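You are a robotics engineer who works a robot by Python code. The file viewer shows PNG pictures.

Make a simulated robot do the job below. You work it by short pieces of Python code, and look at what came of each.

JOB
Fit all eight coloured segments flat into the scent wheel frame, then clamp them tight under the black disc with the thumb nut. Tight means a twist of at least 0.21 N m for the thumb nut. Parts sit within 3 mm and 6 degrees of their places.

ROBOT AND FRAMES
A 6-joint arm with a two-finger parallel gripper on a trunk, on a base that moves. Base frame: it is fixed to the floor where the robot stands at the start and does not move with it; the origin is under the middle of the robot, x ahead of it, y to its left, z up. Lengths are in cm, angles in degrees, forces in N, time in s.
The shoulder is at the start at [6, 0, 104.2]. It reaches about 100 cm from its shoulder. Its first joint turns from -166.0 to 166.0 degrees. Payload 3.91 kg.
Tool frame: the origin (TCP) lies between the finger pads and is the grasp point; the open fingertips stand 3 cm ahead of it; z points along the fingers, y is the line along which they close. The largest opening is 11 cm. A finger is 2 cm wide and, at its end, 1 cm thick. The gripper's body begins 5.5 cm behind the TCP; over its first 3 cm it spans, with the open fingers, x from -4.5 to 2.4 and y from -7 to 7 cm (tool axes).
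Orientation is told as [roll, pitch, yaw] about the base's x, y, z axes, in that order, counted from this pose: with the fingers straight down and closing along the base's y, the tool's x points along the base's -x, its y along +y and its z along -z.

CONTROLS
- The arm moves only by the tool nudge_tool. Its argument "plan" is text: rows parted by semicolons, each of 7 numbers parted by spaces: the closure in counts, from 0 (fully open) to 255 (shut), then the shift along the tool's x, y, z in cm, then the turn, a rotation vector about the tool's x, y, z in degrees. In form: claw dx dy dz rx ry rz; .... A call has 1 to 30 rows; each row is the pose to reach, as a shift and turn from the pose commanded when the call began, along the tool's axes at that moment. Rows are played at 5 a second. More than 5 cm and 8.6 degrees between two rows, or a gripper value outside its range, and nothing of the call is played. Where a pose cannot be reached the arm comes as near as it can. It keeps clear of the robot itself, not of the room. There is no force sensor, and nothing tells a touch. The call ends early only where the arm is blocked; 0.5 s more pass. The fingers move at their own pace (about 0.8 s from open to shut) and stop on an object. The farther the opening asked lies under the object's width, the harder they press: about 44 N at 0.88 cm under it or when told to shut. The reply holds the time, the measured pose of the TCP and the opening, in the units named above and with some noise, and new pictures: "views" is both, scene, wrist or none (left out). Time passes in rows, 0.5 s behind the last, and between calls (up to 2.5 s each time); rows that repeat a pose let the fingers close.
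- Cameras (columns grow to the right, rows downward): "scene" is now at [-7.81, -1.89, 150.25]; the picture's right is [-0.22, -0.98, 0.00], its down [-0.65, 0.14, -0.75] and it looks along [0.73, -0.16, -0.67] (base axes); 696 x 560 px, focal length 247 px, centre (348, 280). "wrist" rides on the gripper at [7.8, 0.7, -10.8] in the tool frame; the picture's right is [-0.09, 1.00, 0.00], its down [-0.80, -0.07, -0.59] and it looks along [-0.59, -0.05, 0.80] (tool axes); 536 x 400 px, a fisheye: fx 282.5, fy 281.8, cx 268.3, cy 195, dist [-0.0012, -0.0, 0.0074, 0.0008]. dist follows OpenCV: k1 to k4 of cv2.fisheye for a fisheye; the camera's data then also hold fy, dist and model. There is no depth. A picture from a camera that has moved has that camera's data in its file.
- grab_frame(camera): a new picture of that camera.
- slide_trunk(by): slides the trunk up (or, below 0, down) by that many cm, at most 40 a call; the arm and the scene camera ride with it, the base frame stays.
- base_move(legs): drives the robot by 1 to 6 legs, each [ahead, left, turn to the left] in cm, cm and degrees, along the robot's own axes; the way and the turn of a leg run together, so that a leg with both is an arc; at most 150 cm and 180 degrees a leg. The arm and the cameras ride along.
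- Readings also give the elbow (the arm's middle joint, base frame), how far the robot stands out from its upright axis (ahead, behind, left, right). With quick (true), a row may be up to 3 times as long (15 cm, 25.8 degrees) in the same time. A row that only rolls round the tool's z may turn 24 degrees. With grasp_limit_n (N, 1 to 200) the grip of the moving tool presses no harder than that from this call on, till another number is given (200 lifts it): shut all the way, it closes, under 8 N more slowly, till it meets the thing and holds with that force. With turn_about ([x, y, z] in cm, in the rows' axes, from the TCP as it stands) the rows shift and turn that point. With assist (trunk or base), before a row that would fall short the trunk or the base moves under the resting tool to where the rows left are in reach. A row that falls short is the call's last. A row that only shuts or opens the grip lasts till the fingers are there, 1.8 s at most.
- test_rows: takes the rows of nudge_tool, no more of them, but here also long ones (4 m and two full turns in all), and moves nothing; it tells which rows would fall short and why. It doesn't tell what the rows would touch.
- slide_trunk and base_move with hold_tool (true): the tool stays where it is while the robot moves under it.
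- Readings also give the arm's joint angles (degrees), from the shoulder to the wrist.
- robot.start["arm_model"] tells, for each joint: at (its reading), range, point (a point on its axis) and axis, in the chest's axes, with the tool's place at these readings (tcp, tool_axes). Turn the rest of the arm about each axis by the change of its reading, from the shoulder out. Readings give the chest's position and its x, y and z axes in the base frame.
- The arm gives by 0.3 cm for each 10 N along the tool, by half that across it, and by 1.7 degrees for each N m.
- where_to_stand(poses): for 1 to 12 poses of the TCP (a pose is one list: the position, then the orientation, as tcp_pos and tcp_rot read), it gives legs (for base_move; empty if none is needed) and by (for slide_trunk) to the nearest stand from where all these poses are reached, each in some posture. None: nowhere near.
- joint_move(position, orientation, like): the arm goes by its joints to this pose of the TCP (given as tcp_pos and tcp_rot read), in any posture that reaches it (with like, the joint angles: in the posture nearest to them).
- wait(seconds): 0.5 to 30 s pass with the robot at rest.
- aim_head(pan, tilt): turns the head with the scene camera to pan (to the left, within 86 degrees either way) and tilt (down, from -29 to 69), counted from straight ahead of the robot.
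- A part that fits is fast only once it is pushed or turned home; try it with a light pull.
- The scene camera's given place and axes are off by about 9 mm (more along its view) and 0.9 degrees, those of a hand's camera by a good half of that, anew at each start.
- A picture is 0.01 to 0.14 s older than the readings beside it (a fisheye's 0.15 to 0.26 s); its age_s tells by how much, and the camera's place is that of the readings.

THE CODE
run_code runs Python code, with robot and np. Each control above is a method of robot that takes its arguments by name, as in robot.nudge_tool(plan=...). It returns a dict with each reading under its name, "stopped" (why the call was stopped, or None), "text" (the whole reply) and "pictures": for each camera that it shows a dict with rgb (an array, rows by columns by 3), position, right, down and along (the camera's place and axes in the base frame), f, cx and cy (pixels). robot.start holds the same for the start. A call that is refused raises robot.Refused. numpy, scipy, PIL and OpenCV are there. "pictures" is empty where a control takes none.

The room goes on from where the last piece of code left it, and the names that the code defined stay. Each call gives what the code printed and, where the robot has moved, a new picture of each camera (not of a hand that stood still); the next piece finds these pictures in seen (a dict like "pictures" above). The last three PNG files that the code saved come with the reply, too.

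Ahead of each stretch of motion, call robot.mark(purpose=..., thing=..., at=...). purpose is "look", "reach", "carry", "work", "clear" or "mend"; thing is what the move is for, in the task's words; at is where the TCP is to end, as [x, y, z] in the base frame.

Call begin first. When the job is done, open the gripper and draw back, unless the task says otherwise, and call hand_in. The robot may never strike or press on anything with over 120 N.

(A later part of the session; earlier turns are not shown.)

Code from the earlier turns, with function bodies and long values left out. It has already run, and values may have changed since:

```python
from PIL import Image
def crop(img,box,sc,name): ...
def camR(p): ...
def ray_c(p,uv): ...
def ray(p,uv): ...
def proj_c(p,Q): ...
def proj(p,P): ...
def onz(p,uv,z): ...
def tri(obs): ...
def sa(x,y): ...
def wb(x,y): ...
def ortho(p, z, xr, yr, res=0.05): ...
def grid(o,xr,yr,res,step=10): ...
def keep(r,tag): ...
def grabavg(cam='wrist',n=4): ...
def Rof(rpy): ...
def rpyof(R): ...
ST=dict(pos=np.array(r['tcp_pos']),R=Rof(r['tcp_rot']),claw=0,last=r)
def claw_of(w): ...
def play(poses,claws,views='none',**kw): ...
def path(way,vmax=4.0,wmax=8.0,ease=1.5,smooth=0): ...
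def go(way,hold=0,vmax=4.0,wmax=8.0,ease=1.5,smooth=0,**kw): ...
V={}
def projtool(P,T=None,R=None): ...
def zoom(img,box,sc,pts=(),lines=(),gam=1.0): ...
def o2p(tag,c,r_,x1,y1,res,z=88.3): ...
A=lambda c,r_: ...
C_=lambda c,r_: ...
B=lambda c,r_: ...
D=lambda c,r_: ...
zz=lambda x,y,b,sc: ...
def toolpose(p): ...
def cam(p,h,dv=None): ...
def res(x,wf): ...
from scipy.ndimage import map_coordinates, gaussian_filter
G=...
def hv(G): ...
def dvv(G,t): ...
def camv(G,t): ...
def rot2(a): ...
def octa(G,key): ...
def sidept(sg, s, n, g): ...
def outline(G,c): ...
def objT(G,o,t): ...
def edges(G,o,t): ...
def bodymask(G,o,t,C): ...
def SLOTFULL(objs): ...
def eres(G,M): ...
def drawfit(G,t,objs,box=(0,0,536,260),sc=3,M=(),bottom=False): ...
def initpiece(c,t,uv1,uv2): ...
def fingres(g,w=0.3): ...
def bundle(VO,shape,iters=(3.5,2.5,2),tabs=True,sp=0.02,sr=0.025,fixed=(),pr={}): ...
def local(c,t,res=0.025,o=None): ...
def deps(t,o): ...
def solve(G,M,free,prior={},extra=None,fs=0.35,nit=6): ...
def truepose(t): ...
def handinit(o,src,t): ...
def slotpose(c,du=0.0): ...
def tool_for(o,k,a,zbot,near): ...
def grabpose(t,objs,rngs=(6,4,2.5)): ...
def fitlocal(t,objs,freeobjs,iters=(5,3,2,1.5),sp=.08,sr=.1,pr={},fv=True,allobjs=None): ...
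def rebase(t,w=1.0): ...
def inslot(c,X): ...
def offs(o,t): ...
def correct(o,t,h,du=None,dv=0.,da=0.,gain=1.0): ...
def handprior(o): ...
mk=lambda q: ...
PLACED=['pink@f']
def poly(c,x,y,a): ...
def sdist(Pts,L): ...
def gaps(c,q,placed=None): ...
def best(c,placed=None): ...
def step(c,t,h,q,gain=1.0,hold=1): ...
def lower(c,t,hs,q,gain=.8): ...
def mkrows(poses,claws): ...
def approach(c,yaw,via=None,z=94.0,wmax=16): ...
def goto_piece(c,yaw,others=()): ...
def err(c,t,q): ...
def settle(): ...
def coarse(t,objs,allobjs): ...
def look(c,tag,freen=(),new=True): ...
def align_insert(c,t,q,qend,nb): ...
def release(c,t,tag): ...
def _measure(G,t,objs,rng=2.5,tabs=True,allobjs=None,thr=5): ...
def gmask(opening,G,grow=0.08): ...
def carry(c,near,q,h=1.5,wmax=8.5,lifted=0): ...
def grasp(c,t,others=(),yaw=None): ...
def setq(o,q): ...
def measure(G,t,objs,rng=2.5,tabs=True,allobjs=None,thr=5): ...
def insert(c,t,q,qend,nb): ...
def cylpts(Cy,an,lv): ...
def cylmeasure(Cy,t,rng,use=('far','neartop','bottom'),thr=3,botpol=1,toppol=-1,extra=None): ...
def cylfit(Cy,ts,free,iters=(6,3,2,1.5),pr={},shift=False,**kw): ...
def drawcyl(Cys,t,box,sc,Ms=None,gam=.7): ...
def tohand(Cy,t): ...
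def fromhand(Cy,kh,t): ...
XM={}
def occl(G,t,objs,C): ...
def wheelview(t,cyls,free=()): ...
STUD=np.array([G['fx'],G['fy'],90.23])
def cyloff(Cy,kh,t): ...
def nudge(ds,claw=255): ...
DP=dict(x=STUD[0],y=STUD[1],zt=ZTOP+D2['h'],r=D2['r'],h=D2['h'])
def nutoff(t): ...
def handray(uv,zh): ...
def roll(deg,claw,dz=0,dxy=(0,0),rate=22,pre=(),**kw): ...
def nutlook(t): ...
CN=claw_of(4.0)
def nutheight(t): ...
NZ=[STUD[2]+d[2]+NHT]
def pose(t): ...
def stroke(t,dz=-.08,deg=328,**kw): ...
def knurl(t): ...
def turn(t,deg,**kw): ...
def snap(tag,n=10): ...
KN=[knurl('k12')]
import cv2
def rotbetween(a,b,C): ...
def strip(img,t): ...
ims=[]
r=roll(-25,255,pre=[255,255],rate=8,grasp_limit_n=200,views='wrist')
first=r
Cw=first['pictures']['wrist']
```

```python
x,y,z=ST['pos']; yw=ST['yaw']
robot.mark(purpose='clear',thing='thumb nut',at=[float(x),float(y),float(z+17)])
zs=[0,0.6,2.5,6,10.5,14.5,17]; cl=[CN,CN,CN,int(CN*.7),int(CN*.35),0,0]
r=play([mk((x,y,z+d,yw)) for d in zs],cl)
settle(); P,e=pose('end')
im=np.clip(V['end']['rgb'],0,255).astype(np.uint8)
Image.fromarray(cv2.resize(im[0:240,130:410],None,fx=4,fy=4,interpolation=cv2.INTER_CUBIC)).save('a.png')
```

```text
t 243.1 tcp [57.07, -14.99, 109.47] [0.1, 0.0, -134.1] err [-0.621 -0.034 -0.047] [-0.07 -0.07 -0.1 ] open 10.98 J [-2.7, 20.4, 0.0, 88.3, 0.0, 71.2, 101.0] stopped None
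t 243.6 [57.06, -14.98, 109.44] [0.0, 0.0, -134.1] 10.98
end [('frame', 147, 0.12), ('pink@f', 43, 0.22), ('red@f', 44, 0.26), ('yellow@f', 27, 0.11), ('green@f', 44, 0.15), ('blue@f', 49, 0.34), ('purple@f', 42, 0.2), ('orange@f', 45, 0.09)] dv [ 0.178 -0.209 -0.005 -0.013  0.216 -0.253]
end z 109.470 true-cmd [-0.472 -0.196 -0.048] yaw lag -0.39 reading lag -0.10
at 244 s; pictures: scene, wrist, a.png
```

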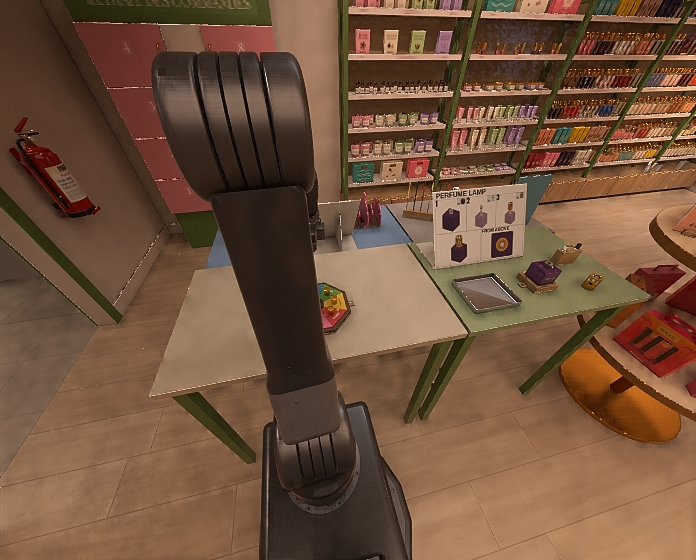

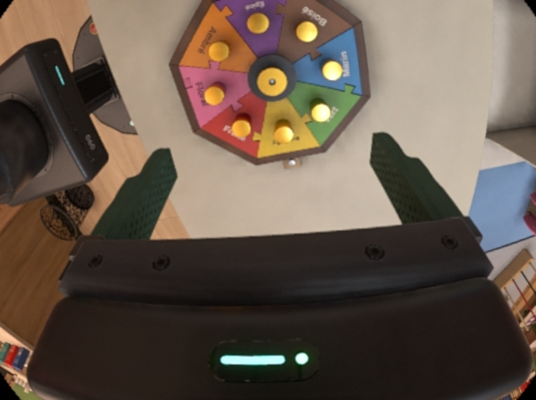

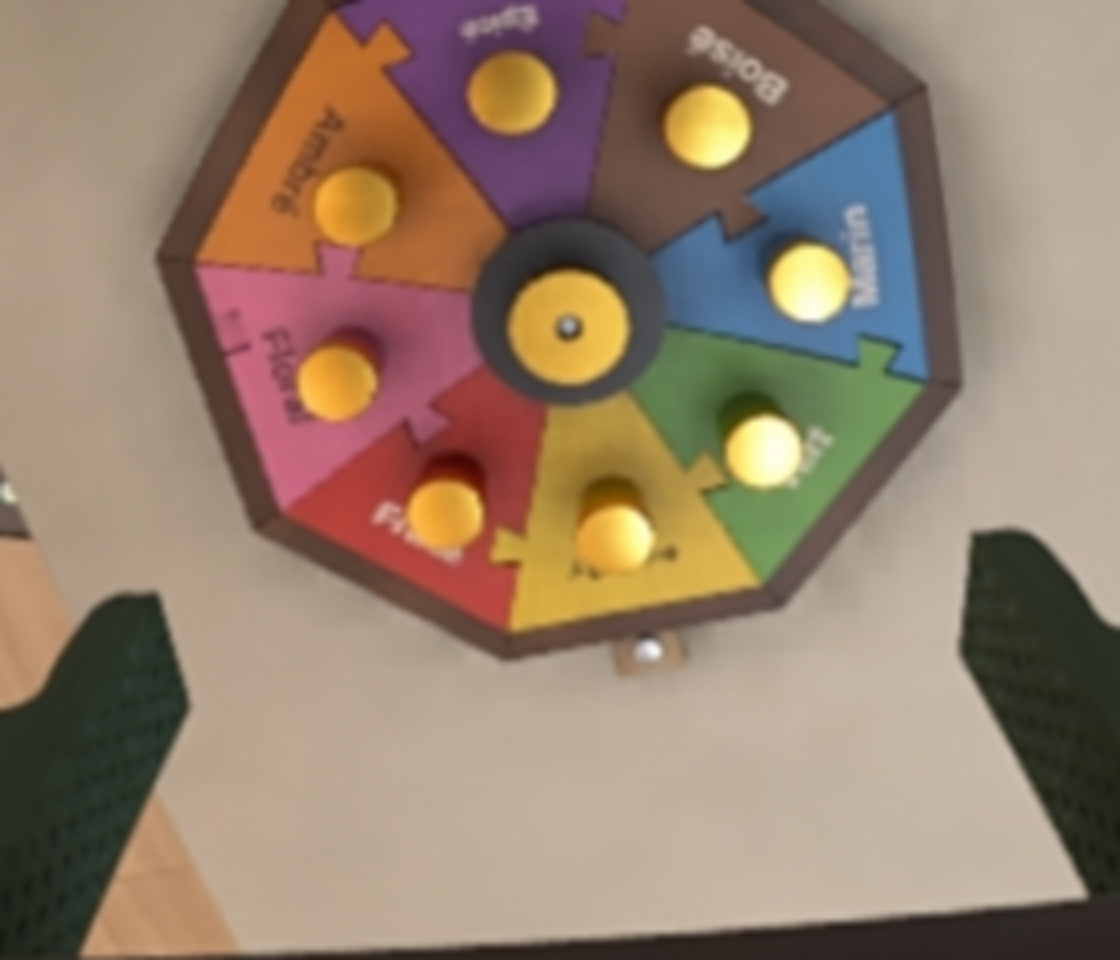

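```python
import copy
G0=copy.deepcopy(G)
print(PLACED)
try:
    wheelview('end',XM['end'],free=[p for p in PLACED])
except Exception as ex: print('fit',ex)
for p in PLACED:
    try: offs(p,'end')
    except Exception as ex: print(p,ex)
print('disc model',DP,'stud',STUD)
Nc=dict(x=STUD[0],y=STUD[1],zt=NZ[-1],r=1.53,h=1.126); cylfit(Nc,['end'],['x','y','r'],iters=(3,2,1.5),use=('far','neartop'),toppol=0)
Dc=dict(DP); cylfit(Dc,['end'],['x','y','r'],iters=(3,2,1.5),use=('far',),toppol=0)
drawfit(G,'end',['frame']+PLACED,(150,0,390,190),5)
```

```text
['pink@f', 'red@f', 'yellow@f', 'green@f', 'blue@f', 'brown@f', 'purple@f', 'orange@f']
end [('frame', 147, 0.07), ('pink@f', 44, 0.06), ('red@f', 45, 0.09), ('yellow@f', 27, 0.1), ('green@f', 44, 0.05), ('blue@f', 49, 0.08), ('purple@f', 42, 0.07), ('orange@f', 45, 0.06)] dv [ 0.055 -0.164 -0.02  -0.139 -0.009 -0.082]
  pink@f [52.33, -11.327, 143.925]
  red@f [51.159, -16.052, 188.645]
  yellow@f [53.695, -20.179, 233.612]
  green@f [58.332, -21.389, 278.697]
  blue@f [62.662, -18.8, 324.089]
  brown@f [63.755, -14.074, 369.232]
  purple@f [61.115, -9.961, 413.729]
  orange@f [56.351, -8.836, 458.74]
pink@f du -0.050 dv -0.003 da -0.11  above floor 0.000 (0.00..0.00)
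red@f du -0.020 dv -0.023 da -0.39  above floor 0.000 (0.00..0.00)
yellow@f du -0.061 dv -0.066 da -0.42  above floor 0.000 (0.00..0.00)
green@f du -0.046 dv -0.154 da -0.33  above floor 0.000 (0.00..0.00)
blue@f du -0.038 dv 0.023 da 0.06  above floor 0.000 (0.00..0.00)
brown@f du -0.070 dv -0.000 da 0.20  above floor 0.000 (0.00..0.00)
purple@f du -0.151 dv 0.062 da -0.30  above floor 0.000 (0.00..0.00)
orange@f du -0.085 dv 0.140 da -0.29  above floor 0.000 (0.00..0.00)
disc model {'x': 57.463188156970155, 'y': -15.087928330998006, 'zt': 88.90701233059441, 'r': 2.698799215016113, 'h': 0.9648679636805364} stud [ 57.483 -15.071  90.23 ]
{'x': 57.471, 'y': -15.064, 'zt': 90.68, 'r': 1.531, 'h': 1.126} [51] mad 0.05
{'x': 57.463, 'y': -15.1, 'zt': 88.907, 'r': 2.679, 'h': 0.965} [57] mad 0.05
at 244 s; pictures: none, as the robot has not moved
```

```python
o=drawfit(G,'end',['frame']+PLACED,(150,0,390,190),5)
o=o if isinstance(o,Image.Image) else Image.fromarray(np.asarray(o).astype(np.uint8))
o.save('a.png')
o=drawfit(G,'k16',['frame']+PLACED,(220,0,460,150),5)
o=o if isinstance(o,Image.Image) else Image.fromarray(np.asarray(o).astype(np.uint8))
o.save('b.png')
```

```text
at 244 s; pictures: a.png, b.png
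```

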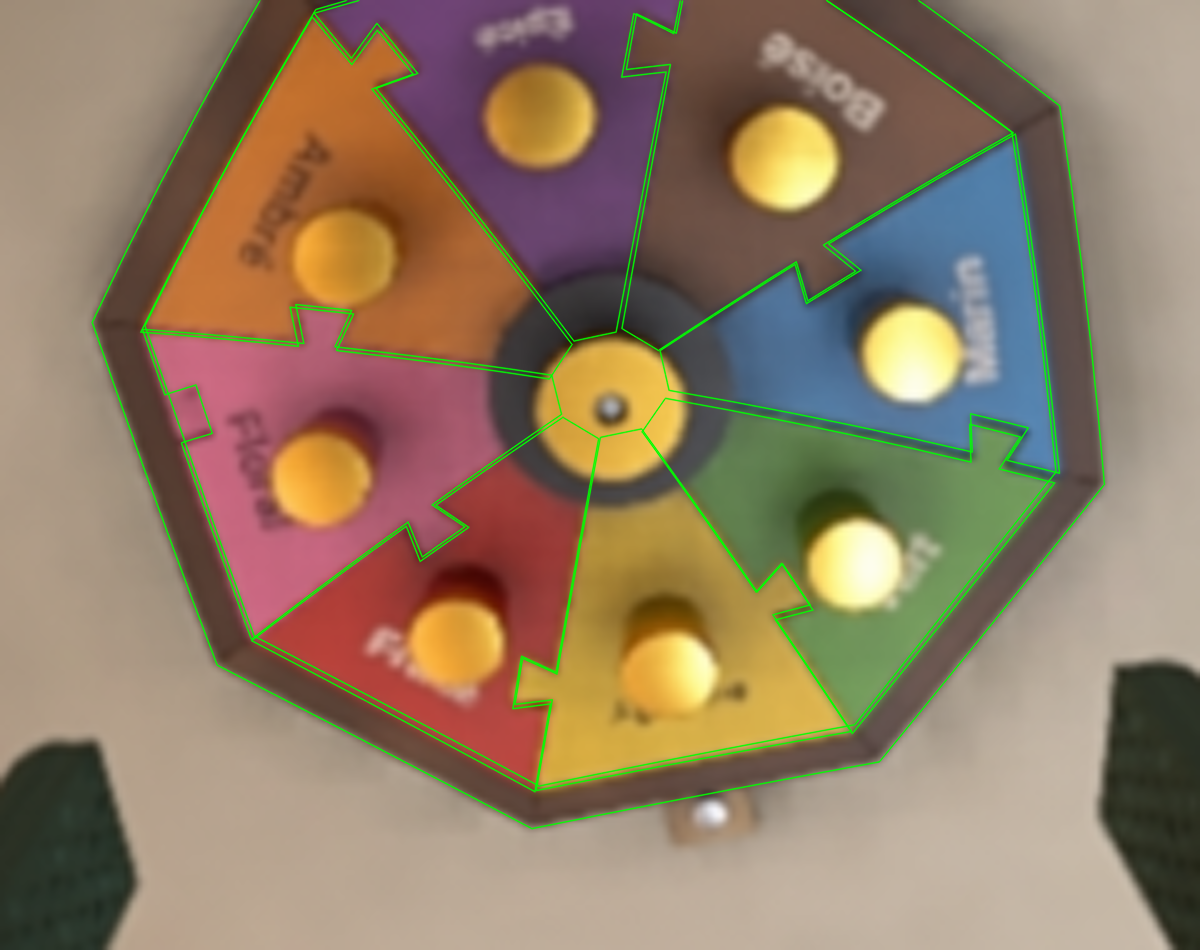

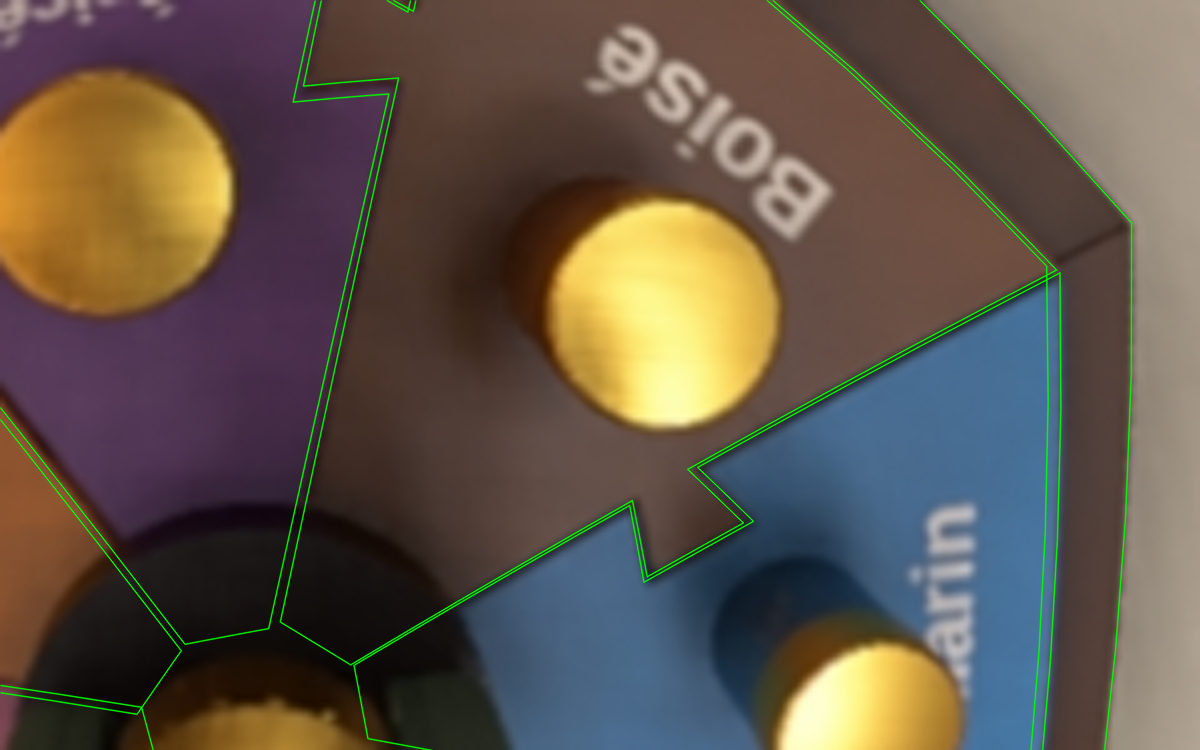

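Request:
hand_in()

```text
Handed in.
```

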